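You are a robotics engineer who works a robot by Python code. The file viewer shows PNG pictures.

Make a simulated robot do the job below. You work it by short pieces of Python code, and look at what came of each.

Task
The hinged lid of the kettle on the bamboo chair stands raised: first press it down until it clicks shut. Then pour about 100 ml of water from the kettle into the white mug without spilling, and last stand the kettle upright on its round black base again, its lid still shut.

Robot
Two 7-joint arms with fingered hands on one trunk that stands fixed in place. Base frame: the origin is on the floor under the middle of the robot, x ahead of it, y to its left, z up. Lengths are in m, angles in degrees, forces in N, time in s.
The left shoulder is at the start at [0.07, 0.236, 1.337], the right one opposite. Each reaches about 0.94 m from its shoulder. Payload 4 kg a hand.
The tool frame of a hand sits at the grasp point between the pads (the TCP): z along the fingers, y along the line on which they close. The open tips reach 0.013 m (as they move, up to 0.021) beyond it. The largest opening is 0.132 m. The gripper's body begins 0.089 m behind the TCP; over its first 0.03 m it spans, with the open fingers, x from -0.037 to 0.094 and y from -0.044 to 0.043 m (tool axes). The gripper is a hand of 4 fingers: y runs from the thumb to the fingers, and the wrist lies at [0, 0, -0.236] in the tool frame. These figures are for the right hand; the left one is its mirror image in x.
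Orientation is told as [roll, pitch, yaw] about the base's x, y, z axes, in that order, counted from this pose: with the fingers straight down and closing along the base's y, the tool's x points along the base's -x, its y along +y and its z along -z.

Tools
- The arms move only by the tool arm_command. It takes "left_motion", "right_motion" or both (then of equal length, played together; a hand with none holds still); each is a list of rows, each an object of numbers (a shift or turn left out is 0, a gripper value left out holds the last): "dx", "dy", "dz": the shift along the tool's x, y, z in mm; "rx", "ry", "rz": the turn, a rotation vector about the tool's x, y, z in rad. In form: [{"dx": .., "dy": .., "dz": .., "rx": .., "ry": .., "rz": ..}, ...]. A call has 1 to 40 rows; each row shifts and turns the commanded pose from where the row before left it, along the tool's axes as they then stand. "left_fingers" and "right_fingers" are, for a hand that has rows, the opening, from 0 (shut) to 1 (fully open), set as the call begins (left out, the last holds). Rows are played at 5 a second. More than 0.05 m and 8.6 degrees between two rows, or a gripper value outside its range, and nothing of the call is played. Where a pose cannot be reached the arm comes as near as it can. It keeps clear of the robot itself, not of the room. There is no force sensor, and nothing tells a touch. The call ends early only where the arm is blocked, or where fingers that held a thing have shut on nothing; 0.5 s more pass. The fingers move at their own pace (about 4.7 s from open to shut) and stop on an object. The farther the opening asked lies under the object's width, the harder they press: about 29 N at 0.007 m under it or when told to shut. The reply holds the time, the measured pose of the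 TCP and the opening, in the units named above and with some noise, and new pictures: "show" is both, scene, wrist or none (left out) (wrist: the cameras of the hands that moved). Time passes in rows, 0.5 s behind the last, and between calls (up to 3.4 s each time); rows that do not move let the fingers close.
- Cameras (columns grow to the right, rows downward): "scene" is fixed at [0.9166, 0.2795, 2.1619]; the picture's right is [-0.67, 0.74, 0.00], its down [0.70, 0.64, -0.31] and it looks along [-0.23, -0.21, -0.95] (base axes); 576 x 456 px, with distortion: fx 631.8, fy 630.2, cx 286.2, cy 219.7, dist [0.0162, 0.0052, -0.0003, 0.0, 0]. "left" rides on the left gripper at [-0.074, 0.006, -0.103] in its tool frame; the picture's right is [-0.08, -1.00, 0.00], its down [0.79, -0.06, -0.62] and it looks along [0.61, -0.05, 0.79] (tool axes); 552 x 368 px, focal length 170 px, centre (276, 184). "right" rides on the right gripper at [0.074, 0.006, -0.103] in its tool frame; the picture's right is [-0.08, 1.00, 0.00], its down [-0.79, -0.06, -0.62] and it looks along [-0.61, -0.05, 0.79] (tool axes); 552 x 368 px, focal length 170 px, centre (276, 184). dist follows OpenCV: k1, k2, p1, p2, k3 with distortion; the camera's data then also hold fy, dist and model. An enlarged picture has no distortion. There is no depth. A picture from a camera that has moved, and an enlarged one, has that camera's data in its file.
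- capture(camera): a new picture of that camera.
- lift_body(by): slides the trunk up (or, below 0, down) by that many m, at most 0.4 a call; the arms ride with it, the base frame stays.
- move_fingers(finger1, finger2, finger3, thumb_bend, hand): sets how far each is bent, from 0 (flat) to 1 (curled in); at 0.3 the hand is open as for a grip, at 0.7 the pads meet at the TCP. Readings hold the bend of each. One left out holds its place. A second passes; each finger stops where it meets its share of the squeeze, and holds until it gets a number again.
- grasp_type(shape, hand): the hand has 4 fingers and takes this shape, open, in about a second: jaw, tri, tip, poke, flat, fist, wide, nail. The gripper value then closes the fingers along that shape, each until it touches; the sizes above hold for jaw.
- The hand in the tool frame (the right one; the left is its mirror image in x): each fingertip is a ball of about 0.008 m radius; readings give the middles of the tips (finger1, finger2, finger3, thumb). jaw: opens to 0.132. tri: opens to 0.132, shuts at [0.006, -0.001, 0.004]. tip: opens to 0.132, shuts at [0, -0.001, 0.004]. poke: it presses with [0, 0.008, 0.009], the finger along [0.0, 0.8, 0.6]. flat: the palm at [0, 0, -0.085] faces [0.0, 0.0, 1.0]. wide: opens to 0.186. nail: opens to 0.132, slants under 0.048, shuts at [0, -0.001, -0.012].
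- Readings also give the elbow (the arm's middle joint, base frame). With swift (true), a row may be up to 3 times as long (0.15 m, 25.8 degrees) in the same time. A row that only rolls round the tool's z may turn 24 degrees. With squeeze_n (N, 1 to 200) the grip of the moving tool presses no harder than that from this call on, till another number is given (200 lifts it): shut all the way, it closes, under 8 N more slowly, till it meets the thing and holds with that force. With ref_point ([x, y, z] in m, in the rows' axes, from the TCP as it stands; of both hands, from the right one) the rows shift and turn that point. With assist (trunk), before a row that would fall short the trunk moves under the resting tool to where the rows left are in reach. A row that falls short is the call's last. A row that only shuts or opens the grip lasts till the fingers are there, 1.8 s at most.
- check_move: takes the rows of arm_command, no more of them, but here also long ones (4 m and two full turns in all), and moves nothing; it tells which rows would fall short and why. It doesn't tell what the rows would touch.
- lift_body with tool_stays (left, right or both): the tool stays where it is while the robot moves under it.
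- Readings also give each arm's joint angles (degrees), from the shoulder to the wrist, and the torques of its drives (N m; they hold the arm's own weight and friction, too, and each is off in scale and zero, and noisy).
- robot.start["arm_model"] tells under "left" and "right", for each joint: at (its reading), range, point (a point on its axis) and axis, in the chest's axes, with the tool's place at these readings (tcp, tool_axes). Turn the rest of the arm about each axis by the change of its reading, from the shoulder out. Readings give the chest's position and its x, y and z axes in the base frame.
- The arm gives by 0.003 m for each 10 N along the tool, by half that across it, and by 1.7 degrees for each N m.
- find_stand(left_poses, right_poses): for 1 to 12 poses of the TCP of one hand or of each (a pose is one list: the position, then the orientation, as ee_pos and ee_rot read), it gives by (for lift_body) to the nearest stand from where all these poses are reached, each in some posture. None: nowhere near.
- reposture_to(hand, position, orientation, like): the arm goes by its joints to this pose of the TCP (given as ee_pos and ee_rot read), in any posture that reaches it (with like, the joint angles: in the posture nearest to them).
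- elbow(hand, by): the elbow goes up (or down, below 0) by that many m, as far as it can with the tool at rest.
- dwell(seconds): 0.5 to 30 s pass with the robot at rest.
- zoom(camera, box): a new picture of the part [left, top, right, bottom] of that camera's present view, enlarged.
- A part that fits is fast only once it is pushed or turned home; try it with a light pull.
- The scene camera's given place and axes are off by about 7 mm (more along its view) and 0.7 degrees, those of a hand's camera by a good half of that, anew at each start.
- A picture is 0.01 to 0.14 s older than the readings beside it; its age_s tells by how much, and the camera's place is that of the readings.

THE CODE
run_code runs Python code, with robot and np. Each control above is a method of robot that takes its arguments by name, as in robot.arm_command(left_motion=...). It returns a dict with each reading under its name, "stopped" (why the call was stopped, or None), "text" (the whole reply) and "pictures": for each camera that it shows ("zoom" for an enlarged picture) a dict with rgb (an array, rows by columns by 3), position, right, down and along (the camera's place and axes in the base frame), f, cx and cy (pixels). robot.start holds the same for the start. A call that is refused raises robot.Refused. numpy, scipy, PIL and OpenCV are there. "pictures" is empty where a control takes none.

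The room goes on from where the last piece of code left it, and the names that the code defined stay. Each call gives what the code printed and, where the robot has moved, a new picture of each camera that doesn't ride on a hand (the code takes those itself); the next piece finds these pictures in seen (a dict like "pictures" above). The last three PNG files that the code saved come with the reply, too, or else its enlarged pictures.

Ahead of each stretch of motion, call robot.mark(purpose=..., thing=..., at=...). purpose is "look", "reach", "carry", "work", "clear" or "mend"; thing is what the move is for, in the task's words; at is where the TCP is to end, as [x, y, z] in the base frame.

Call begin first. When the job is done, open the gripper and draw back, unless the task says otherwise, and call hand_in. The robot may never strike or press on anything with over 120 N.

Request:
begin()

```text
The code runs in /workdir/runs/start0.
time: 0.0
left_ee_pos: [0.5809, 0.1141, 0.9243]
left_ee_rot: [0.1, 0.0, -0.1]
left_finger_gap: 0.1315
left_shape: jaw
left_bend: [0.3, 0.3, 0.3, 0.3]
left_fingertips: [[-0.0222, 0.0743, 0.0043], [-0.0006, 0.0734, 0.0048], [0.0229, 0.0739, 0.0053], [-0.0001, -0.0766, 0.0039]]
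left_joint angles: [26.9, -2.5, -18.5, 88.2, 14.5, -115.2, 94.5]
left_joint torques: [15.68, -3.36, 0.78, 7.39, 0.14, -0.04, -0.03]
left_elbow: [0.2551, 0.2106, 1.0398]
right_ee_pos: [0.471, -0.2762, 0.8581]
right_ee_rot: [0.1, -0.1, 0.0]
right_finger_gap: 0.1319
right_shape: jaw
right_bend: [0.3, 0.3, 0.3, 0.3]
right_fingertips: [[0.0229, 0.0745, 0.0049], [-0.0004, 0.0742, 0.0045], [-0.023, 0.0728, 0.0055], [-0.0004, -0.0751, 0.0037]]
right_joint angles: [56.4, 50.2, -73.2, 100.4, -83.7, -22.4, 45.8]
right_joint torques: [16.39, 7.25, 5.91, 2.4, -0.09, 0.09, 0.1]
right_elbow: [0.2822, -0.4831, 1.2067]
trunk travel left (down, up): [-0.816, 0.124]
chest position: [0.0049, -0.0014, 1.3366]
chest axes: [[1.0, 0.0, -0.0035], [0.0, 1.0, 0.0011], [0.0035, -0.0011, 1.0]]
at 0 s; pictures: scene
```

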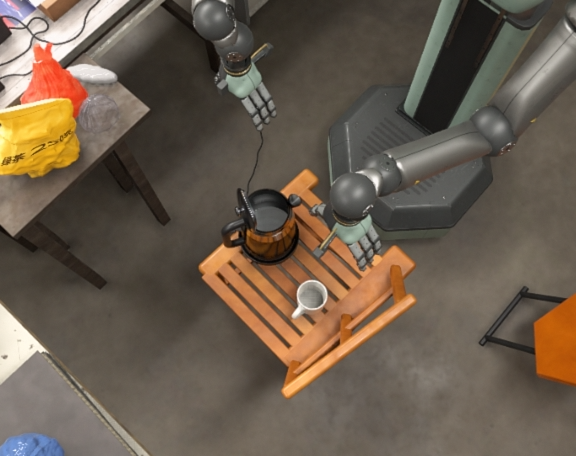

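```python
import json
from PIL import Image
print(robot.start.keys())
print(robot.start['text'])
print(json.dumps(robot.start['arm_model'],default=str))
def save(p,name,scale=1):
    im=Image.fromarray(np.array(p['rgb']).astype(np.uint8))
    if scale!=1: im=im.resize((int(im.width*scale),int(im.height*scale)),Image.LANCZOS)
    im.save(name)
def info(p): return {k:v for k,v in p.items() if k!='rgb'}
z=robot.zoom(camera='scene',box=[180,150,430,410]);z1=z['pictures']['zoom'];print(z['text'],info(z1),z1['rgb'].shape)
save(z1,'z1.png')
L0=robot.capture(camera='left')['pictures']['left'];R0=robot.capture(camera='right')['pictures']['right']
print(info(L0),info(R0))
save(L0,'L0.png',2);save(R0,'R0.png',2)
```

```text
dict_keys(['stopped', 'text', 'time', 'left_ee_pos', 'left_ee_rot', 'left_finger_gap', 'left_shape', 'left_bend', 'left_fingertips', 'left_joint angles', 'left_joint torques', 'left_elbow', 'right_ee_pos', 'right_ee_rot', 'right_finger_gap', 'right_shape', 'right_bend', 'right_fingertips', 'right_joint angles', 'right_joint torques', 'right_elbow', 'trunk travel left (down, up)', 'chest position', 'chest axes', 'pictures', 'arm_model'])
time: 0.0
left_ee_pos: [0.5809, 0.1141, 0.9243]
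left_ee_rot: [0.1, 0.0, -0.1]
left_finger_gap: 0.1315
left_shape: jaw
left_bend: [0.3, 0.3, 0.3, 0.3]
left_fingertips: [[-0.0222, 0.0743, 0.0043], [-0.0006, 0.0734, 0.0048], [0.0229, 0.0739, 0.0053], [-0.0001, -0.0766, 0.0039]]
left_joint angles: [26.9, -2.5, -18.5, 88.2, 14.5, -115.2, 94.5]
left_joint torques: [15.68, -3.36, 0.78, 7.39, 0.14, -0.04, -0.03]
left_elbow: [0.2551, 0.2106, 1.0398]
right_ee_pos: [0.471, -0.2762, 0.8581]
right_ee_rot: [0.1, -0.1, 0.0]
right_finger_gap: 0.1319
right_shape: jaw
right_bend: [0.3, 0.3, 0.3, 0.3]
right_fingertips: [[0.0229, 0.0745, 0.0049], [-0.0004, 0.0742, 0.0045], [-0.023, 0.0728, 0.0055], [-0.0004, -0.0751, 0.0037]]
right_joint angles: [56.4, 50.2, -73.2, 100.4, -83.7, -22.4, 45.8]
right_joint torques: [16.39, 7.25, 5.91, 2.4, -0.09, 0.09, 0.1]
right_elbow: [0.2822, -0.4831, 1.2067]
trunk travel left (down, up): [-0.816, 0.124]
chest position: [0.0049, -0.0014, 1.3366]
chest axes: [[1.0, 0.0, -0.0035], [0.0, 1.0, 0.0011], [0.0035, -0.0011, 1.0]]
{"left": {"at": [26.89, -2.48, -18.54, 88.24, 14.53, -115.15, 94.5], "range": [[-66.0, 170.0], [-23.0, 147.0], [-147.0, 147.0], [2.0, 144.0], [-84.0, 84.0], [-115.0, 115.0], [-172.0, 172.0]], "point": [[0.0654, 0.1637, 0.0003], [0.0654, 0.2369, 0.0003], [0.1128, 0.2323, -0.0924], [0.2497, 0.2116, -0.2948], [0.5017, 0.1213, -0.2063], [0.5723, 0.1158, -0.1725], [0.5726, 0.1157, -0.2275]], "axis": [[0.0, -1.0, 0.0011], [0.8903, 0.0005, 0.4553], [-0.4549, 0.0442, 0.8895], [-0.3018, -0.9473, -0.1073], [-0.429, 0.0344, 0.9026], [-0.0785, -0.9969, 0.0007], [-0.0059, 0.0012, 1.0]], "slides": [false, false, false, false, false, false, false], "tcp": [0.5737, 0.1155, -0.4089], "tool_axes": [[-1.0, 0.0, -0.0059], [0.0001, 1.0, -0.0012], [0.0059, -0.0012, -1.0]]}, "right": {"at": [56.44, 50.17, -73.2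, 100.44, -83.69, -22.4, 45.81], "range": [[-66.0, 170.0], [-23.0, 147.0], [-147.0, 147.0], [2.0, 144.0], [-84.0, 84.0], [-115.0, 115.0], [-172.0, 172.0]], "point": [[0.0654, -0.1608, 0.0007], [0.0654, -0.2341, 0.0008], [0.1211, -0.3142, -0.0359], [0.2754, -0.4818, -0.1264], [0.4822, -0.2941, -0.1654], [0.4613, -0.2733, -0.2382], [0.4617, -0.2734, -0.2932]], "axis": [[0.0, -1.0, 0.0011], [-0.5499, -0.0009, -0.8352], [0.5349, -0.7684, -0.3514], [0.341, -0.1842, 0.9218], [0.6662, -0.6446, -0.3752], [0.6967, 0.7173, 0.0047], [0.0079, -0.0011, -1.0]], "slides": [false, false, false, false, false, false, false], "tcp": [0.4632, -0.2736, -0.4745], "tool_axes": [[-1.0, -0.0004, -0.0079], [-0.0004, 1.0, -0.0011], [0.0079, -0.0011, -1.0]]}}
1.74 times; it has an f, cx and cy of its own {'position': array([0.9166, 0.2795, 2.1619]), 'right': array([-0.6747,  0.7381,  0.    ]), 'down': array([ 0.7016,  0.6413, -0.3106]), 'along': array([-0.2293, -0.2095, -0.9505]), 'f': 1102.2, 'cx': 255.1, 'cy': 121.8, 'age_s': 0.051} (454, 576, 3)
{'position': array([0.6543, 0.1204, 1.0265]), 'right': array([ 7.990e-02, -9.968e-01, -5.000e-04]), 'down': array([-0.7842, -0.0632,  0.6173]), 'along': array([-0.6154, -0.0489, -0.7867]), 'f': 169.9, 'cx': 276.0, 'cy': 184.0, 'age_s': 0.038} {'position': array([ 0.3972, -0.2704,  0.9605]), 'right': array([7.500e-02, 9.972e-01, 7.000e-04]), 'down': array([ 0.7851, -0.0595,  0.6165]), 'along': array([ 0.6148, -0.0456, -0.7874]), 'f': 169.9, 'cx': 276.0, 'cy': 184.0, 'age_s': 0.026}
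at 0 s; pictures: z1.png, L0.png, R0.png
```

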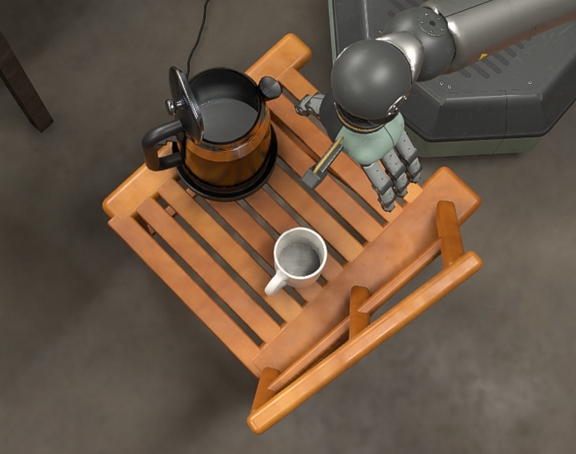

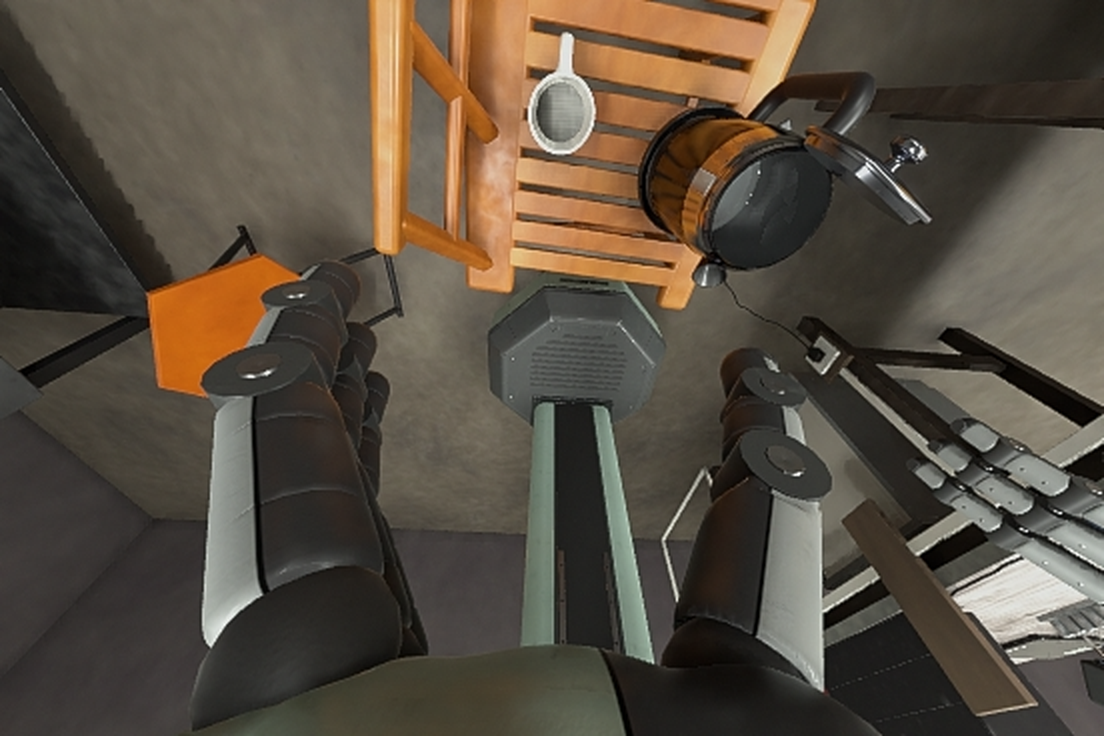

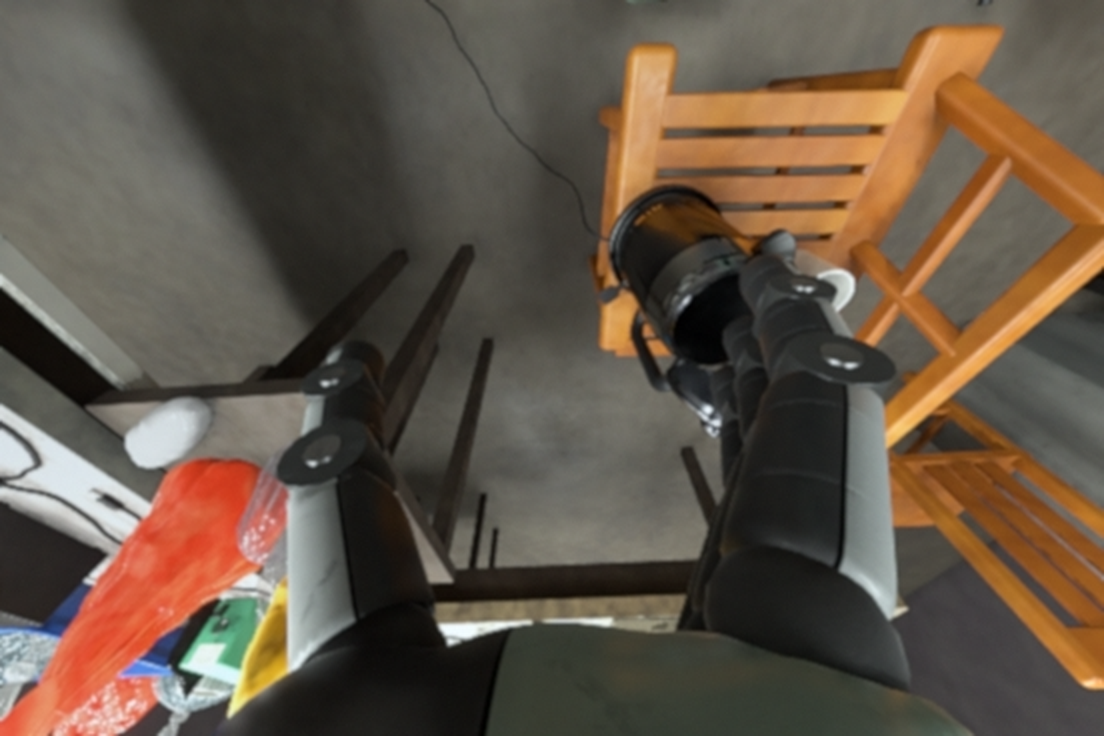

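```python
zk=robot.zoom(camera='scene',box=[208,176,318,272])['pictures']['zoom'];print(info(zk),zk['rgb'].shape);save(zk,'zk.png',2)
zl=robot.zoom(camera='left',box=[305,20,475,155])['pictures']['zoom'];print(info(zl),zl['rgb'].shape);save(zl,'zl.png',2)
zr=robot.zoom(camera='right',box=[270,80,450,225])['pictures']['zoom'];print(info(zr),zr['rgb'].shape);save(zr,'zr.png',2)
```

```text
{'position': array([0.9166, 0.2795, 2.1619]), 'right': array([-0.6747,  0.7381,  0.    ]), 'down': array([ 0.7016,  0.6413, -0.3106]), 'along': array([-0.2293, -0.2095, -0.9505]), 'f': 2982.7, 'cx': 397.3, 'cy': 206.6, 'age_s': 0.051} (454, 576, 3)
{'position': array([0.6543, 0.1204, 1.0265]), 'right': array([ 7.990e-02, -9.968e-01, -5.000e-04]), 'down': array([-0.7842, -0.0632,  0.6173]), 'along': array([-0.6154, -0.0489, -0.7867]), 'f': 463.2, 'cx': -34.8, 'cy': 447.1, 'age_s': 0.038} (368, 552, 3)
{'position': array([ 0.3972, -0.2704,  0.9605]), 'right': array([7.500e-02, 9.972e-01, 7.000e-04]), 'down': array([ 0.7851, -0.0595,  0.6165]), 'along': array([ 0.6148, -0.0456, -0.7874]), 'f': 431.2, 'cx': 62.8, 'cy': 263.9, 'age_s': 0.026} (368, 552, 3)
at 0 s; pictures: zk.png, zl.png, zr.png
```

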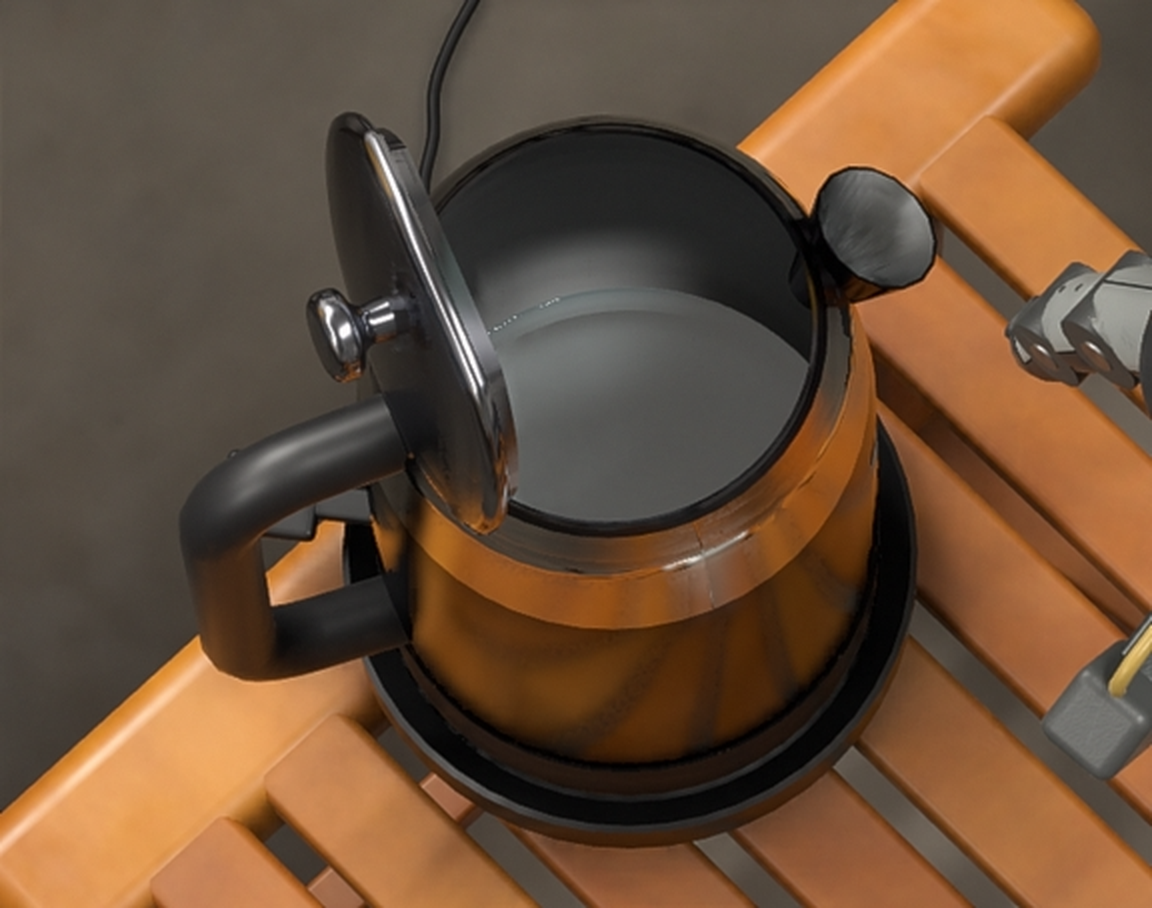

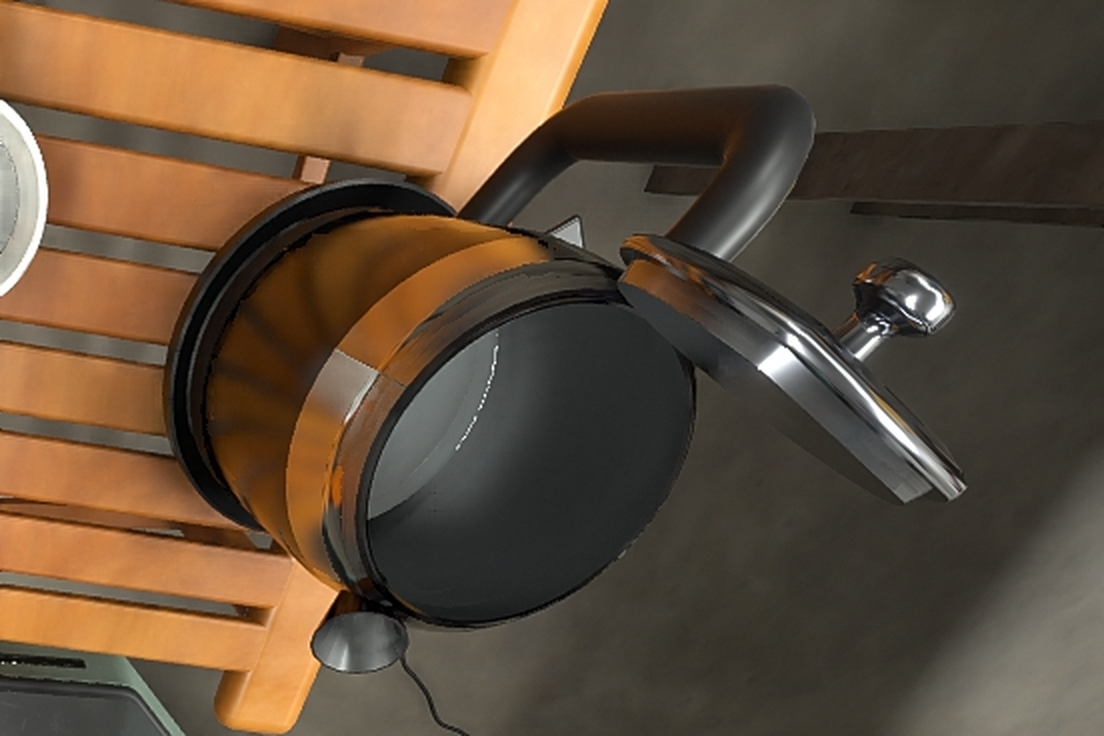

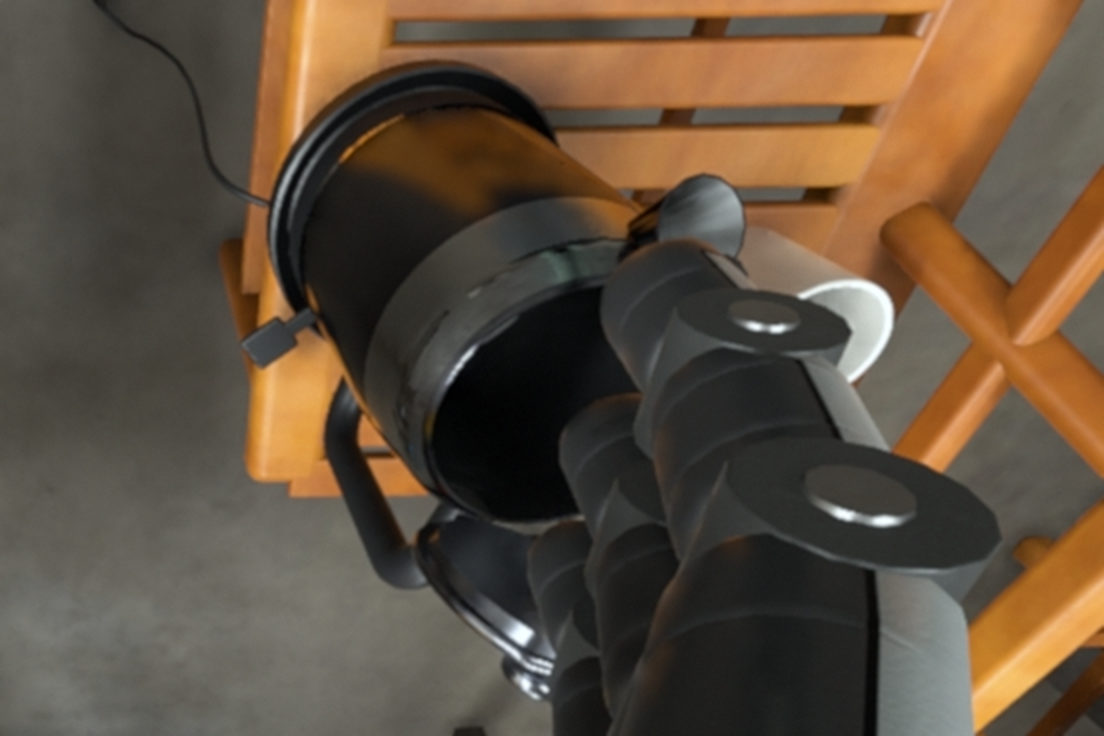

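```python
np.set_printoptions(precision=4,suppress=True)
def ray(p,u,v,s=1):
    u=(u+0.5)/s-0.5; v=(v+0.5)/s-0.5
    d=np.array(p['along'])+np.array(p['right'])*(u-p['cx'])/p['f']+np.array(p['down'])*(v-p['cy'])/p['f']
    return np.array(p['position'],float),d/np.linalg.norm(d)
def tri(*rs):
    A=np.zeros((3,3));b=np.zeros(3)
    for o,d in rs:
        M=np.eye(3)-np.outer(d,d);A+=M;b+=M@o
    x=np.linalg.solve(A,b)
    return x,[round(float(np.linalg.norm(np.cross(x-o,d))),4) for o,d in rs]
def onz(r,z):
    o,d=r;return o+d*(z-o[2])/d[2]
def proj(p,X,s=1):
    X=np.atleast_2d(X)-np.array(p['position'])
    w=X@np.array(p['along'])
    return (np.stack([p['cx']+p['f']*(X@np.array(p['right']))/w,p['cy']+p['f']*(X@np.array(p['down']))/w],1)+0.5)*s-0.5
print('knob',tri(ray(zk,337,335,2),ray(zl,905,297,2)),tri(ray(zk,337,335,2),ray(zl,905,297,2),ray(zr,530,675,2)))
print('spout',tri(ray(zk,876,228,2),ray(zl,359,642,2)),tri(ray(zk,876,228,2),ray(zl,359,642,2),ray(zr,702,222,2)))
print('handle top corner',tri(ray(zk,225,505,2),ray(zl,770,130,2)),tri(ray(zk,225,505,2),ray(zl,770,130,2),ray(zr,398,568,2)))
print('handle bot corner',tri(ray(zk,243,640,2),ray(zl,580,128,2)),tri(ray(zk,243,640,2),ray(zl,580,128,2),ray(zr,342,432,2)))
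print('lid tip',tri(ray(zk,350,118,2),ray(zl,958,492,2)))
print('switch',tri(ray(zk,285,520,2),ray(zr,268,343,2)))
print('mug',tri(ray(z1,300.5,253),ray(L0,562,113,2)))
zm=robot.zoom(camera='scene',box=[266,258,356,338])['pictures']['zoom'];save(zm,'zm.png',2)
zlm=robot.zoom(camera='left',box=[230,5,340,90])['pictures']['zoom'];save(zlm,'zlm.png',2)
save(z1,'z1.png',2)
```

```text
knob (array([ 0.6434, -0.1282,  0.7505]), [0.0054, 0.0054]) (array([ 0.6438, -0.1351,  0.7425]), [0.0078, 0.0047, 0.0052])
spout (array([ 0.5012, -0.0772,  0.6403]), [0.0058, 0.0058]) (array([ 0.5089, -0.073 ,  0.6558]), [0.0088, 0.004, 0.0061])
handle top corner (array([ 0.679 , -0.1437,  0.6523]), [0.0067, 0.0067]) (array([ 0.6798, -0.1529,  0.6387]), [0.0089, 0.0069, 0.0057])
handle bot corner (array([ 0.6842, -0.1446,  0.5387]), [0.0052, 0.0052]) (array([ 0.6833, -0.1568,  0.5114]), [0.0074, 0.0067, 0.003])
lid tip (array([ 0.6023, -0.1633,  0.7624]), [0.0054, 0.0054])
switch (array([ 0.6388, -0.1922,  0.4649]), [0.0092, 0.0092])
mug (array([0.6446, 0.114 , 0.6045]), [0.0039, 0.0039])
at 0 s; pictures: zm.png, zlm.png, z1.png
```

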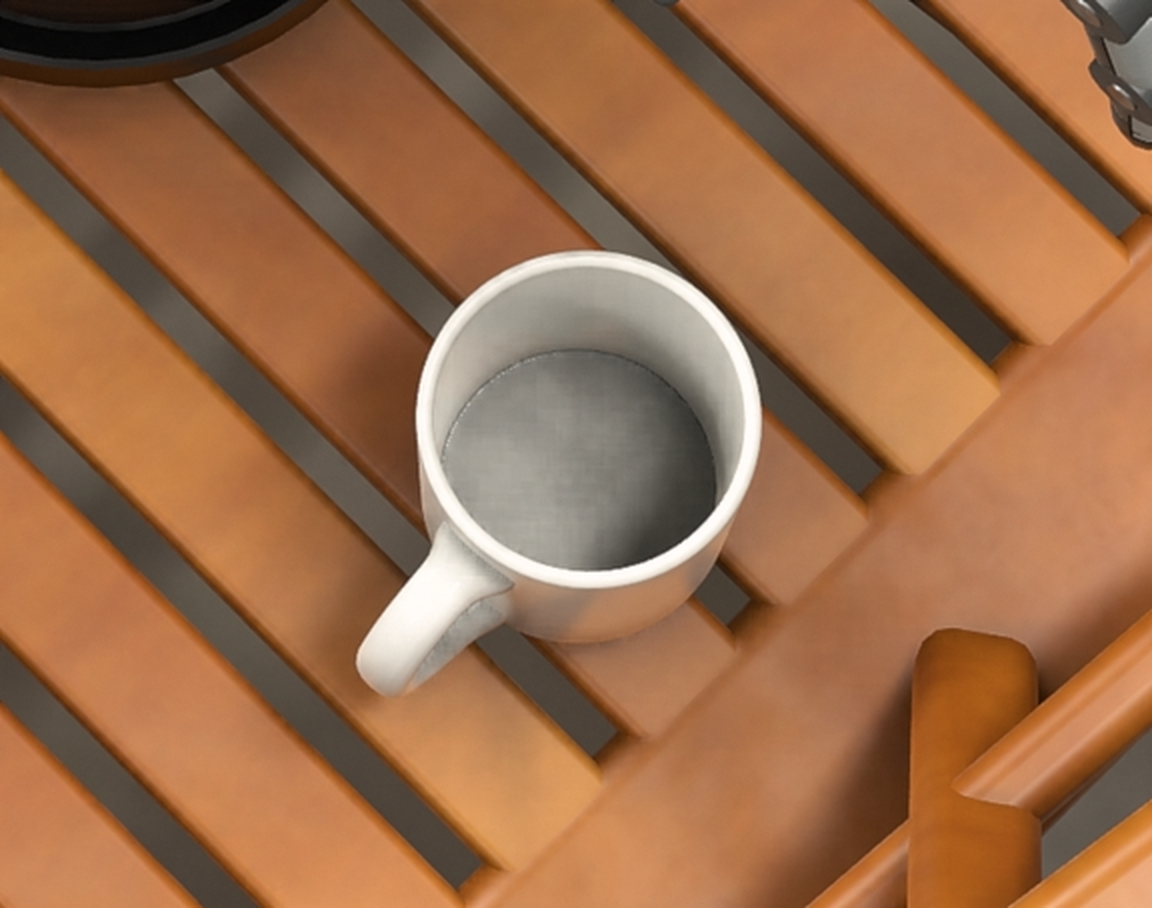

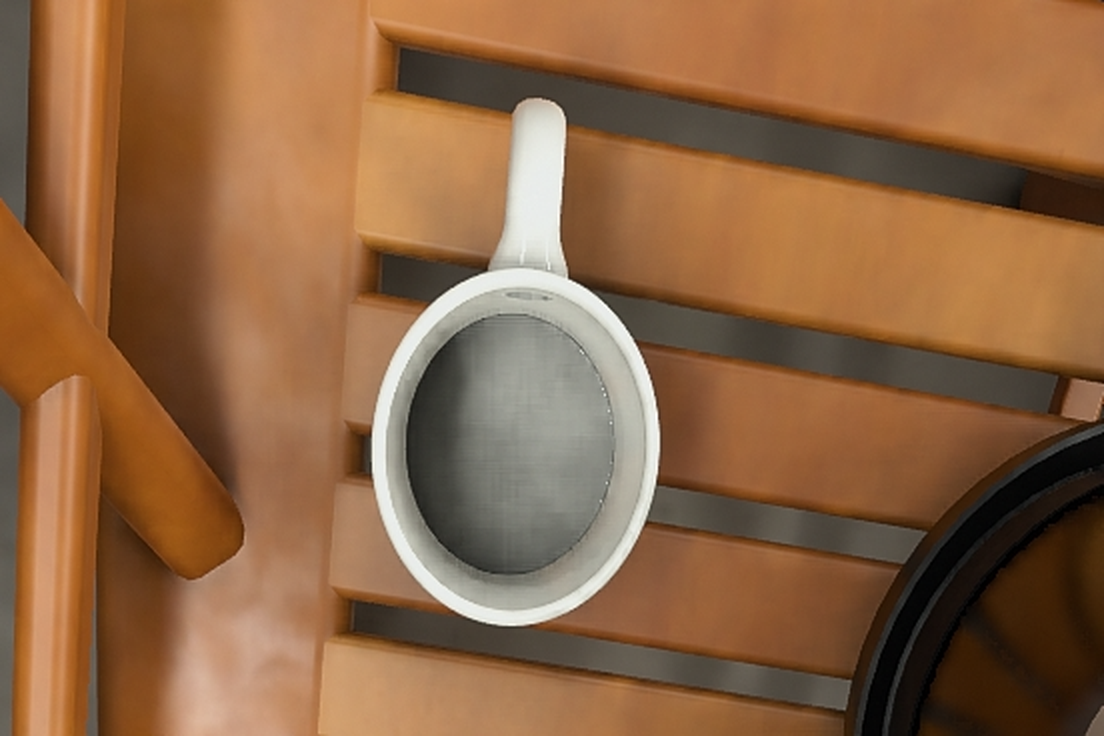

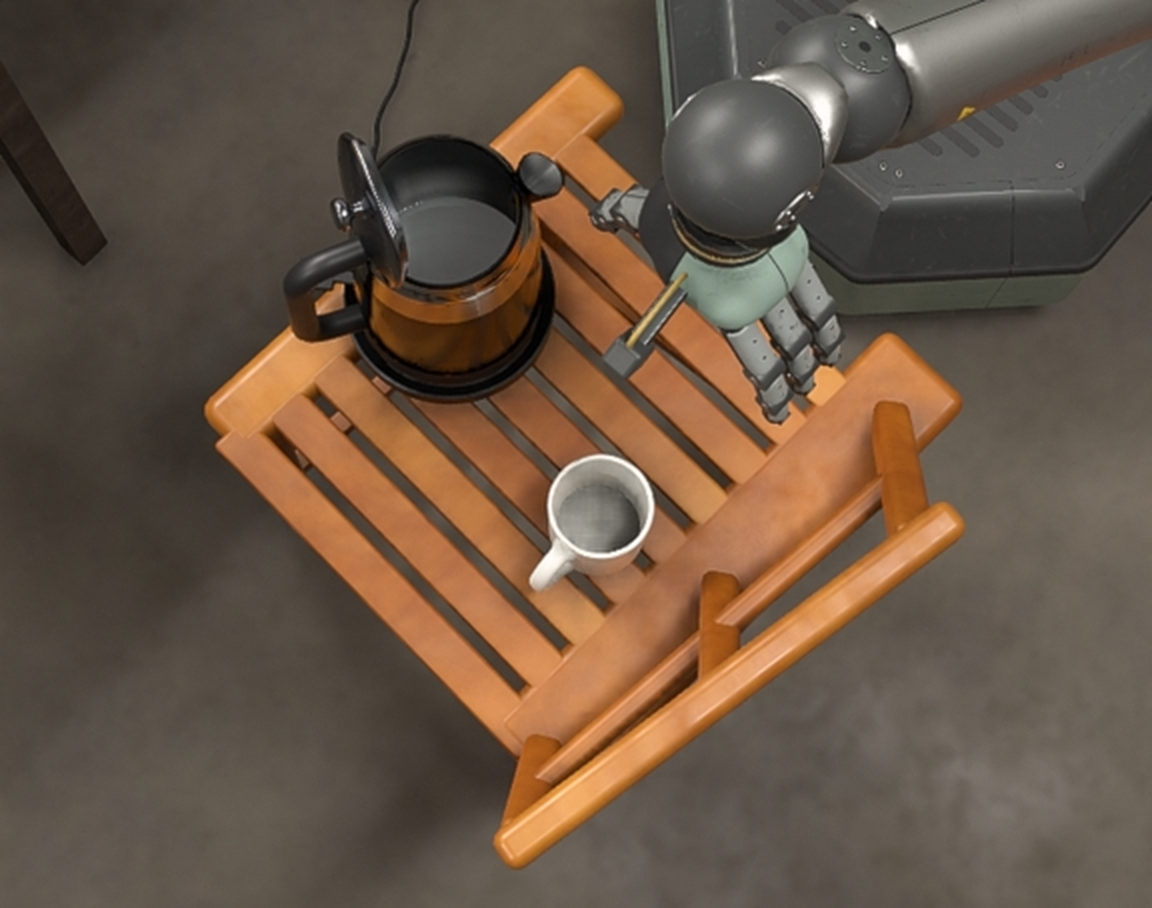

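```python
zs2=robot.zoom(camera='scene',box=[270,155,430,305])['pictures']['zoom'];save(zs2,'a.png',2)
zl2=robot.zoom(camera='left',box=[175,55,365,165])['pictures']['zoom'];save(zl2,'b.png',2)
zr2=robot.zoom(camera='right',box=[295,0,515,147])['pictures']['zoom'];save(zr2,'c.png',2)
```

```text
at 0 s; pictures: a.png, b.png, c.png
```

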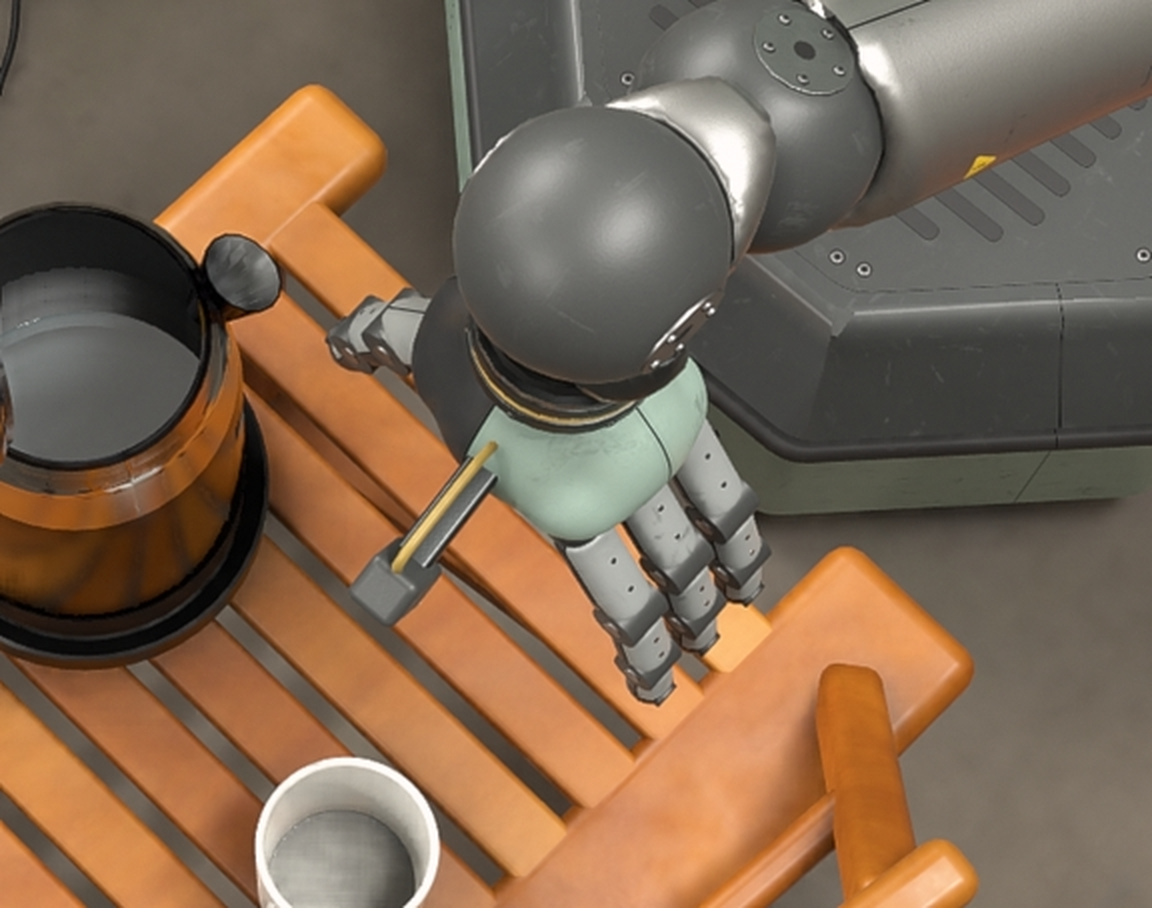

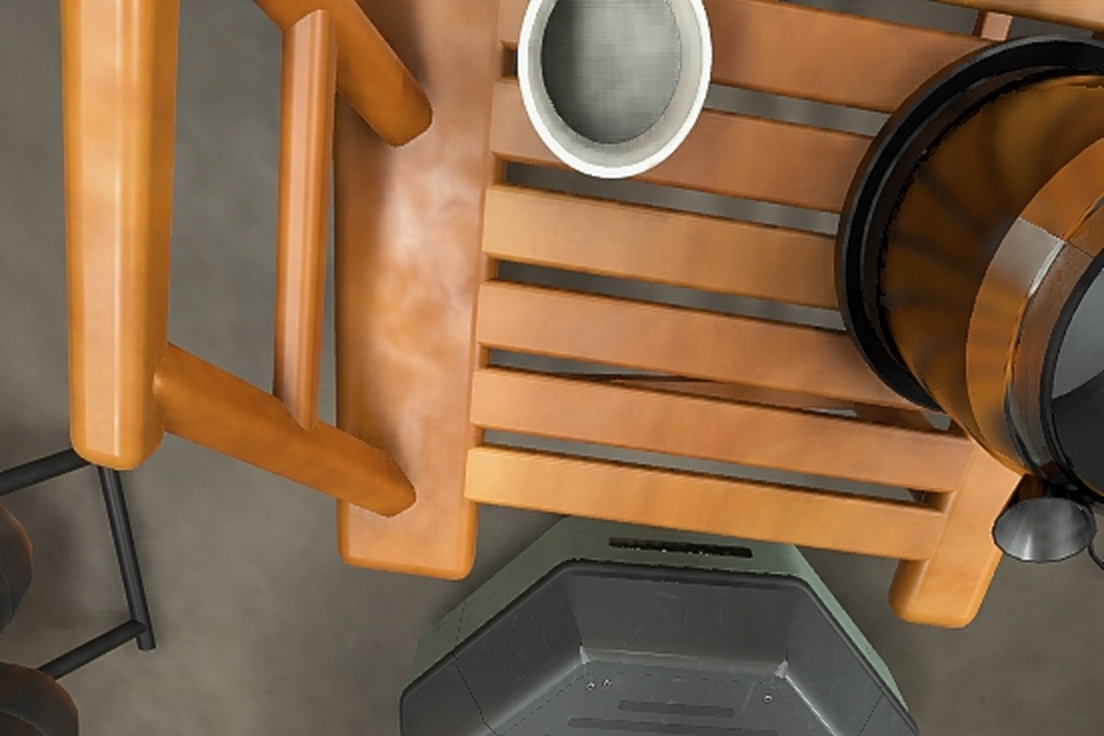

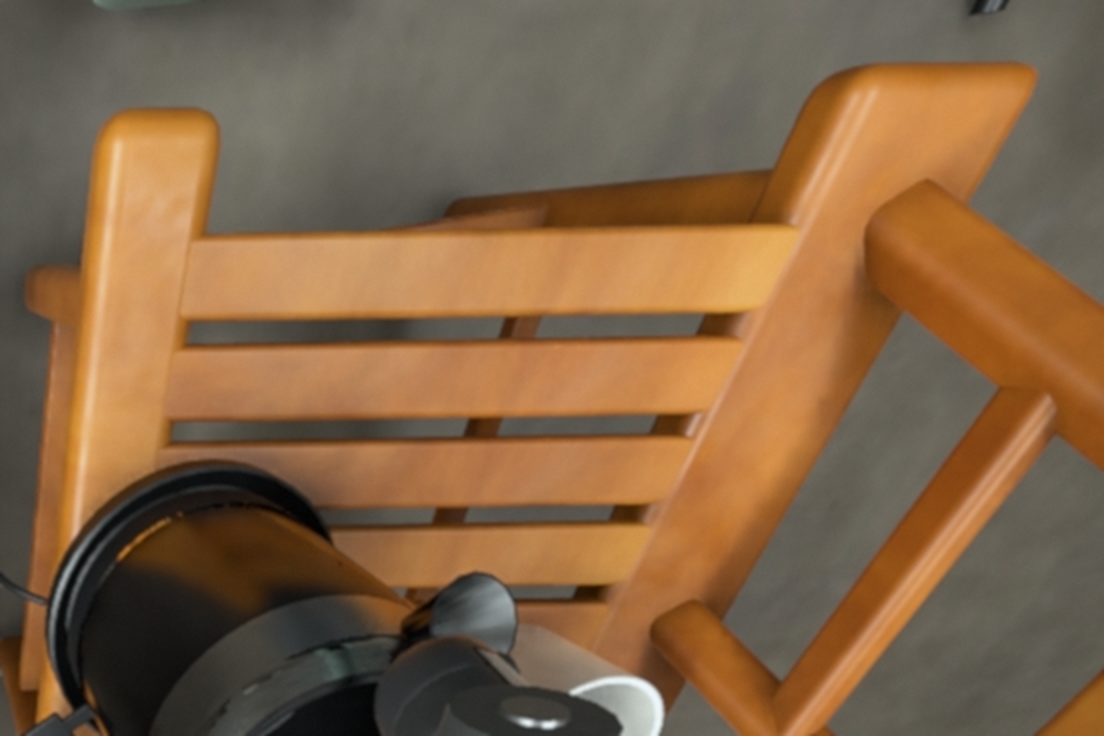

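```python
from scipy.spatial.transform import Rotation as Rot
from scipy.optimize import least_squares
R0T=np.array([[-1,0,0],[0,1,0],[0,0,-1.]])
def rpy2R(r): return Rot.from_euler('xyz',r,degrees=True).as_matrix()@R0T
def R2rpy(R): return Rot.from_matrix(R@R0T.T).as_euler('xyz',degrees=True)
def corr(p,c):
    M=np.stack([p['right'],p['down'],p['along']],1)
    M2=M@Rot.from_rotvec(c[3:6]).as_matrix()
    q=dict(p);q['position']=np.array(p['position'])+M@c[:3];q['right'],q['down'],q['along']=M2.T
    return q
for p in (z1,zk,zm,zs2): p['cam']='s'
for p in (L0,zl,zlm,zl2): p['cam']='l'
for p in (R0,zr,zr2): p['cam']='r'
PTS={
's1nl':[(zs2,772,628),(zl2,466,497),(zr2,798,228)],
's1fl':[(zs2,729,673),(zl2,469,449),(zr2,764,306)],
's2nl':[(zs2,704,699),(zl2,471,421),(zr2,744,341)],
's2fl':[(zs2,660,741),(zl2,474,371),(zr2,710,408)],
's3nl':[(zs2,635,765),(zl2,477,340),(zr2,693,440)],
's3fl':[(zs2,591,808),(zl2,480,285),(zr2,663,499)],
's4nl':[(zs2,566,833),(zl2,483,250),(zr2,650,527)],
's4fl':[(zs2,522,877),(zl2,487,189),(zr2,625,580)],
's1nr':[(zs2,313,203),(zl2,931,559),(zr2,191,240)],
's1fr':[(zs2,272,243),(zl2,948,514),(zr2,181,316)],
's2nr':[(zl2,957,490),(zr2,174,352)],
'scr1':[(zs2,837,257),(zl2,608,682)],
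'scr2':[(zs2,864,269),(zl2,591,686)],
'knob':[(zk,337,335),(zl,905,297),(zr,530,672)],
'spout':[(zk,876,228),(zl,359,642),(zr,702,222)],
'htop':[(zk,225,505),(zl,770,130),(zr,398,568)],
'hbot':[(zk,243,640),(zl,580,128),(zr,342,432)],
'mug':[(zm,588,419),(zlm,515,453)],
}
KN=[(np.array([0.5809,0.1141,0.9243+0.236]),zs2,594,245,0.003)]
def bundle(PTS,KN):
    names=list(PTS)
    X0=np.array([tri(*[ray(p,u,v,2) for p,u,v in PTS[n]])[0] for n in names])
    def res(x):
        C={'s':x[:6],'l':x[6:12],'r':x[12:18]};X=x[18:].reshape(-1,3)
        r=[x[:3]/np.array([.005,.005,.009]),x[3:6]/np.radians(.5),x[6:9]/.003,x[9:12]/np.radians(.3),x[12:15]/.003,x[15:18]/np.radians(.3)]
        for n,Xi in zip(names,X):
            for p,u,v in PTS[n]:
                q=corr(p,C[p['cam']]);o,d=ray(q,u,v,2)
                sg=0.003 if n in('htop','hbot') else 0.001
                r.append(np.cross(Xi-o,d)/sg)
        for Xi,p,u,v,sg in KN:
            q=corr(p,C[p['cam']]);o,d=ray(q,u,v,2);r.append(np.cross(Xi-o,d)/sg)
        zs=np.array([Xi[2] for n,Xi in zip(names,X) if n[0]=='s' and n[1].isdigit()])
        r.append((zs-zs.mean())/0.002)
        return np.concatenate(r)
    s=least_squares(res,np.r_[np.zeros(18),X0.ravel()],loss='soft_l1')
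    x=s.x
    return {'s':x[:6],'l':x[6:12],'r':x[12:18]},dict(zip(names,x[18:].reshape(-1,3))),s
C,XP,s=bundle(PTS,KN)
print(s.cost)
for k in C: print(k,C[k][:3],np.degrees(C[k][3:]))
cp=lambda p:corr(p,C[p['cam']])
for n in XP: print(n,XP[n],tri(*[ray(cp(p),u,v,2) for p,u,v in PTS[n]])[1])
zs3=robot.zoom(camera='scene',box=[160,0,320,140])['pictures']['zoom'];zs3['cam']='s';save(zs3,'a.png',2)
print(proj(cp(zs3),np.array([[0.471,-0.2762,0.8581+0.236],[0.471+0.023,-0.2762+0.074,0.8581-0.005],[0.471,-0.2762-0.076,0.8581-0.005]]),2))
print(proj(cp(zs2),np.array([[0.5809+0.023,0.1141+0.074,0.9243-0.005],[0.5809,0.1141-0.076,0.9243-0.005],L0['position']]),2))
```

```text
8.532639365537953
s [-0.0023  0.0022 -0.0002] [-0.3236 -0.2437  0.3791]
l [ 0.0006 -0.0017  0.001 ] [ 0.1051 -0.0323 -0.0242]
r [ 0.0006  0.0008 -0.0012] [-0.0288  0.6573  0.0299]
s1nl [0.4174 0.1776 0.4221] [0.0004, 0.0004, 0.0001]
s1fl [0.4483 0.1763 0.4236] [0.0006, 0.0004, 0.0002]
s2nl [0.4643 0.1754 0.4221] [0.0003, 0.0005, 0.0007]
s2fl [0.4938 0.1732 0.4226] [0.0, 0.0004, 0.0004]
s3nl [0.51   0.1719 0.422 ] [0.0001, 0.0001, 0.0002]
s3fl [0.5393 0.17   0.4224] [0.0001, 0.0009, 0.0009]
s4nl [0.5556 0.1691 0.4221] [0.0003, 0.0002, 0.0003]
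s4fl [0.585  0.1673 0.423 ] [0.0002, 0.0006, 0.0004]
s1nr [ 0.4016 -0.1234  0.423 ] [0.0008, 0.0005, 0.0003]
s1fr [ 0.4318 -0.1245  0.4237] [0.0008, 0.0006, 0.0002]
s2nr [ 0.4475 -0.1262  0.4233] [0.0, 0.0]
scr1 [0.1885 0.0644 0.2523] [0.0003, 0.0003]
scr2 [0.1862 0.0797 0.2573] [0.0002, 0.0002]
knob [ 0.6497 -0.1322  0.7413] [0.0003, 0.0002, 0.0004]
spout [ 0.5147 -0.0699  0.6557] [0.0004, 0.0003, 0.0004]
htop [ 0.6861 -0.1503  0.6372] [0.0017, 0.0017, 0.0006]
hbot [ 0.69   -0.1541  0.5095] [0.0017, 0.0021, 0.0038]
mug [0.6444 0.1084 0.5167] [0.0, 0.0]
[[528.9456 275.8003]
 [695.7698 833.0602]
 [434.1155 536.8422]]
[[647.1137 685.2385]
 [354.8018 350.4114]
 [409.9543 578.9755]]
at 0 s; pictures: a.png
```

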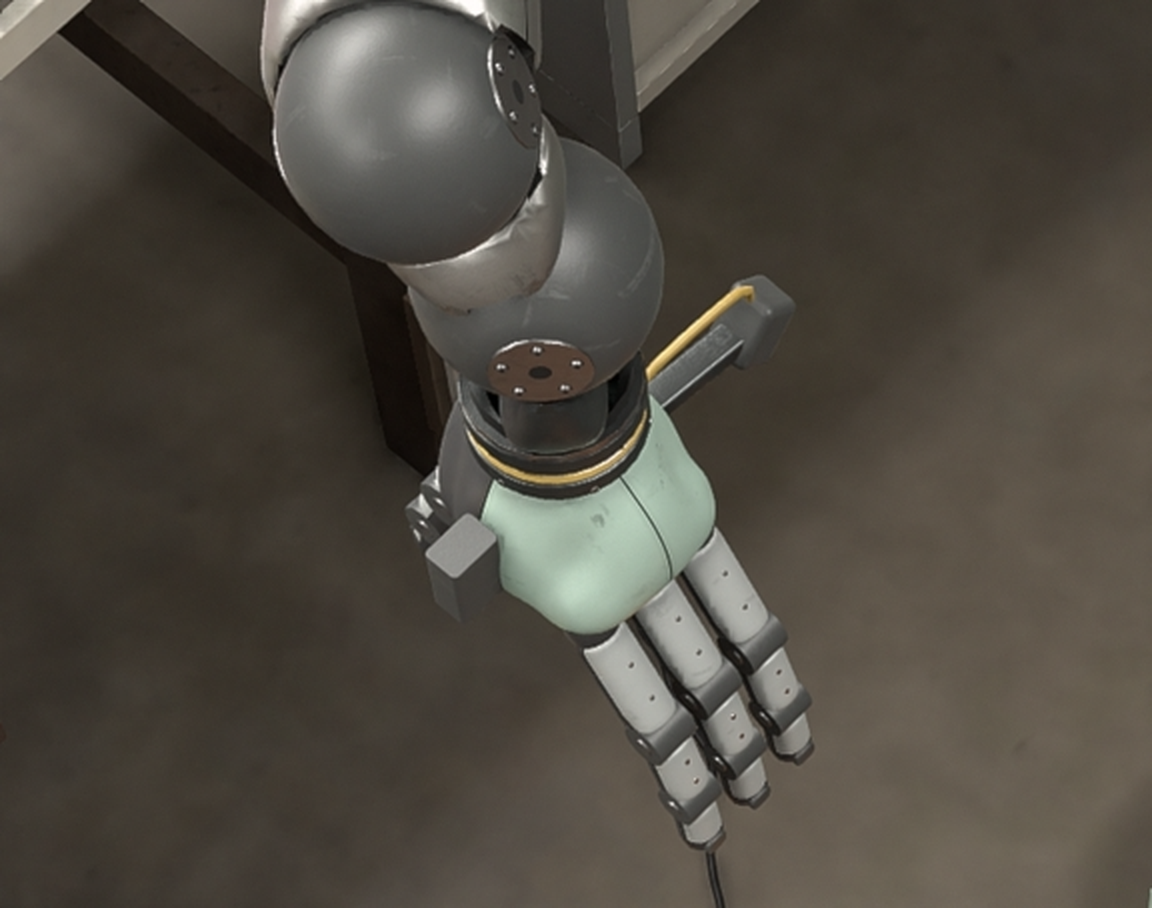

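```python
def fitcirc(obs,x0,fix=None):
    rs=[ray(cp(p),u,v,2) for p,pts in obs for u,v in pts]
    def res(x):
        r=[(np.linalg.norm(onz(rr,x[2])[:2]-x[:2])-x[3])/0.001 for rr in rs]
        if fix: r+=[(x[k]-v)/0.0002 for k,v in fix.items()]
        return r
    s=least_squares(res,x0,loss='soft_l1');return s.x,np.round(np.std(s.fun),2)
x0=[0.59,-0.1,0.6,0.06]
print('rim in',fitcirc([(zk,[(612,128),(720,158),(790,230),(811,330),(790,420),(745,476),(680,511),(612,521),(520,503),(445,208),(520,148)]),(zl,[(570,304),(500,325),(430,385),(385,450),(367,530),(385,590),(430,618),(480,622),(550,595),(620,545),(675,465),(692,390),(680,345)]),(zr,[(590,288),(520,315),(465,365),(432,440),(450,495),(520,521)])],x0))
print('base',fitcirc([(zk,[(905,470),(913,560),(895,660),(840,745),(750,805),(640,828),(520,810),(420,745),(370,665),(345,540)]),(zl,[(171,390),(190,305),(243,235),(312,194),(380,183),(440,198),(180,452),(208,498),(250,528)]),(zr,[(440,68),(382,81),(324,124),(283,183),(270,240),(280,290),(500,82),(550,127)])],x0))
print('shoulder',fitcirc([(zk,[(640,628),(520,608),(430,555),(760,585),(850,480),(874,390)]),(zl,[(335,348),(290,450),(300,535),(400,285),(500,238)]),(zr,[(560,196),(470,225),(400,290),(365,380),(630,205)])],x0))
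print('upper',fitcirc([(zk,[(600,573),(500,555),(700,555),(800,470),(850,360)]),(zl,[(380,370),(335,450),(325,520),(450,305),(550,262)]),(zr,[(600,238),(520,258),(440,320),(398,400)])],x0))
print('bottom',fitcirc([(zk,[(640,765),(520,745),(430,680),(760,725),(850,630)]),(zl,[(208,400),(225,330),(280,255),(370,215),(225,470)]),(zr,[(450,107),(380,125),(330,170),(303,250),(520,125)])],x0))
print('water',fitcirc([(zk,[(490,333),(550,302),(630,288),(700,296),(760,322),(805,358)]),(zl,[(497,335),(494,375),(480,412),(458,448),(420,490),(375,518)])],x0))
print('mug out',fitcirc([(zm,[(590,250),(761,420),(590,588),(416,420),(710,300),(468,300),(710,540),(468,540)]),(zlm,[(525,267),(660,445),(510,626),(372,450),(620,320),(410,335),(410,570),(615,575)]),(zr,[(850,279),(893,315),(880,355),(805,293)])],[0.64,0.11,0.52,0.04]))
print('mug in',fitcirc([(zm,[(590,266),(745,420),(590,572),(433,420)]),(zlm,[(525,286),(646,445),(510,611),(386,450)])],[0.64,0.11,0.52,0.04],{2:0.516}))
print('mug floor',fitcirc([(zm,[(578,349),(716,480),(443,470),(490,380),(670,385)]),(zlm,[(518,313),(614,440),(508,574),(406,445)])],[0.64,0.11,0.45,0.04]))
# chair back
print('back top near end',tri(ray(cp(z1),944,522,2),ray(cp(zl2),112,450,2)))
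print('mid post foot',tri(ray(cp(zm),975,650,2),ray(cp(zl2),405,120,2),ray(cp(zr2),685,625,2)))
print('mid post cross',tri(ray(cp(zm),975,790,2),ray(cp(zl2),310,15,2),ray(cp(zr2),790,725,2)))
print('near post cross',tri(ray(cp(zs2),850,795,2),ray(cp(zl2),300,430,2),ray(cp(zr2),1035,385,2)))
```

```text
rim in (array([ 0.5848, -0.1015,  0.6662,  0.0543]), np.float64(1.22))
base (array([ 0.5848, -0.1044,  0.4458,  0.0852]), np.float64(0.95))
shoulder (array([ 0.5847, -0.102 ,  0.6162,  0.0696]), np.float64(0.62))
upper (array([ 0.5848, -0.1021,  0.6477,  0.0637]), np.float64(0.96))
bottom (array([ 0.5853, -0.1049,  0.4696,  0.0717]), np.float64(0.87))
water (array([ 0.5834, -0.1033,  0.4893,  0.0693]), np.float64(0.28))
mug out (array([0.6441, 0.1084, 0.5188, 0.0397]), np.float64(0.58))
mug in (array([0.6437, 0.1082, 0.516 , 0.0361]), np.float64(0.22))
mug floor (array([0.6435, 0.1084, 0.4293, 0.0336]), np.float64(0.2))
back top near end (array([0.5042, 0.3054, 0.6149]), [0.0021, 0.0021])
mid post foot (array([0.6113, 0.2068, 0.4362]), [0.0007, 0.0006, 0.0004])
mid post cross (array([0.6483, 0.2324, 0.5077]), [0.0019, 0.0023, 0.0012])
near post cross (array([0.4786, 0.2555, 0.5031]), [0.0024, 0.0006, 0.0025])
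at 0 s; pictures: none, as the robot has not moved
```

```python
st=robot.start
def toolray(p,u,v,s,pos,R):
    o,d=ray(p,u,v,s);return R.T@(o-pos),R.T@d
PL=np.array(st['left_ee_pos']);RL=rpy2R(st['left_ee_rot'])
for n,a,b in [('f j2',(258,369),(612,632)),('f j3',(295,294),(629,677)),('t j2',(784,463),(379,358)),('t j3',(773,385),(346,352))]:
    o,d=toolray(cp(L0),*a,2,PL,RL)
    for x in ([-0.033,-0.035] if n[0]=='f' else [-0.011,-0.013]): print(n,o+d*(x-o[0])/d[0])
    print('   tri',tri((o,d),toolray(cp(zs2),*b,2,PL,RL)))
KC=np.array([0.5848,-0.1020,0])
def circ3(c,n,r,N=360):
    n=n/np.linalg.norm(n);a=np.cross(n,[0.01,0.02,1]);a/=np.linalg.norm(a);b=np.cross(n,a);t=np.linspace(0,2*np.pi,N)
    return c+r*(np.outer(np.cos(t),a)+np.outer(np.sin(t),b))
def fit3(obs,x0):
    def mk(x):
        az=np.radians(x[4]);h=np.array([np.cos(az),np.sin(az),0]);t=np.radians(x[3])
        return KC+h*x[0]+[0,0,x[1]],h*np.sin(t)+np.array([0,0,np.cos(t)]),x[2]
    def res(x):
        P=circ3(*mk(x),N=1500);r=[]
        for p,pts in obs:
            U=proj(cp(p),P,2)
            r+=[np.min(np.linalg.norm(U-q,axis=1)) for q in np.array(pts)]
        return r
    s=least_squares(res,x0,x_scale=[.01,.01,.01,5,5],diff_step=1e-3);return s.x,np.round(s.fun,1)
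print('spout',fit3([(zk,[(862,167),(905,185),(934,225),(928,270),(890,289),(845,268),(817,225),(828,180)]),(zl,[(312,645),(330,617),(365,610),(403,622),(408,645),(385,668),(350,674),(322,664)]),(zr,[(705,175),(735,190),(745,225),(738,255),(660,215),(678,185)])],[0.077,0.656,0.016,20,155]))
print('lid',fit3([(zk,[(348,113),(328,160),(335,240),(365,340),(420,465),(455,515),(485,532),(503,490),(492,400),(445,270),(385,150)]),(zl,[(622,250),(645,236),(720,265),(800,318),(880,390),(940,455),(965,488)])],[0.045,0.73,0.057,80,-25]))
for n in ['knob','htop','hbot','spout']:
    d=XP[n]-KC;print(n,np.hypot(d[0],d[1]),np.degrees(np.arctan2(d[1],d[0])),d[2])
for n,rs in {'switch':[(zk,285,520),(zr,268,343)],'hlow attach':[(zk,398,610),(zl,480,218)],'htop attach':[(zk,397,432),(zl,700,245)],'spout base':[(zk,840,280),(zl,352,598),(zr,640,232)]}.items():
    x,e=tri(*[ray(cp(p),u,v,2) for p,u,v in rs]);d=x-KC;print(n,x,e,np.hypot(d[0],d[1]),np.degrees(np.arctan2(d[1],d[0])))
za=robot.zoom(camera='left',box=[385,45,477,120])['pictures']['zoom'];za['cam']='l';save(za,'a.png',2)
zb=robot.zoom(camera='left',box=[335,70,427,150])['pictures']['zoom'];zb['cam']='l';save(zb,'b.png',2)
zc=robot.zoom(camera='left',box=[430,190,552,310])['pictures']['zoom'];zc['cam']='l';save(zc,'c.png',2)
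```

```text
f j2 [-0.033   0.0548 -0.0531]
f j2 [-0.035   0.0525 -0.0554]
   tri (array([-0.0305,  0.0585, -0.0497]), [0.0005, 0.0005])
f j3 [-0.033   0.0648 -0.025 ]
f j3 [-0.035   0.0619 -0.0286]
   tri (array([-0.0302,  0.0696, -0.0189]), [0.0005, 0.0005])
t j2 [-0.011  -0.0546 -0.0503]
t j2 [-0.013  -0.0527 -0.0519]
   tri (array([-0.0105, -0.0569, -0.0491]), [0.0013, 0.0013])
t j3 [-0.011  -0.0677 -0.0205]
t j3 [-0.013  -0.0654 -0.0231]
   tri (array([-0.0071, -0.0735, -0.0147]), [0.0008, 0.0008])
spout (array([  0.0765,   0.6573,   0.0182,  29.681 , 155.1198]), array([1.9, 1.1, 1.3, 1.3, 0.3, 1.4, 0.2, 0.2, 1.6, 3.3, 0.6, 0.1, 1.2,
       1. , 1.8, 1.8, 2.9, 3. , 1.8, 0.8, 0.1, 0.7]))
lid (array([  0.0522,   0.7258,   0.0577,  81.4098, -24.5678]), array([0.8, 0.8, 5.4, 5. , 3.4, 0.3, 8.7, 2. , 6.8, 2.3, 1.6, 9. , 2.5,
       7.9, 9.7, 2.9, 4. , 4.1]))
knob 0.0715377300663239 -24.9468784630844 0.741286330090185
htop 0.11219937772772197 -25.48141660965368 0.6371556296279498
hbot 0.11740497044227366 -26.338562558930732 0.5094975666340069
spout 0.07707219574625349 155.35754307699506 0.6556642307291087
switch [ 0.6492 -0.1886  0.4543] [0.0026, 0.0026] 0.10794705247700215 -53.38945573974724
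hlow attach [ 0.6564 -0.1266  0.5121] [0.0019, 0.0019] 0.07573148938674804 -18.981174295140146
htop attach [ 0.6516 -0.1172  0.6806] [0.0049, 0.0049] 0.06846979212555047 -12.814052390109175
spout base [ 0.5255 -0.0739  0.629 ] [0.0003, 0.0016, 0.0018] 0.06564980955335169 154.68607677419195
at 0 s; pictures: a.png, b.png, c.png
```

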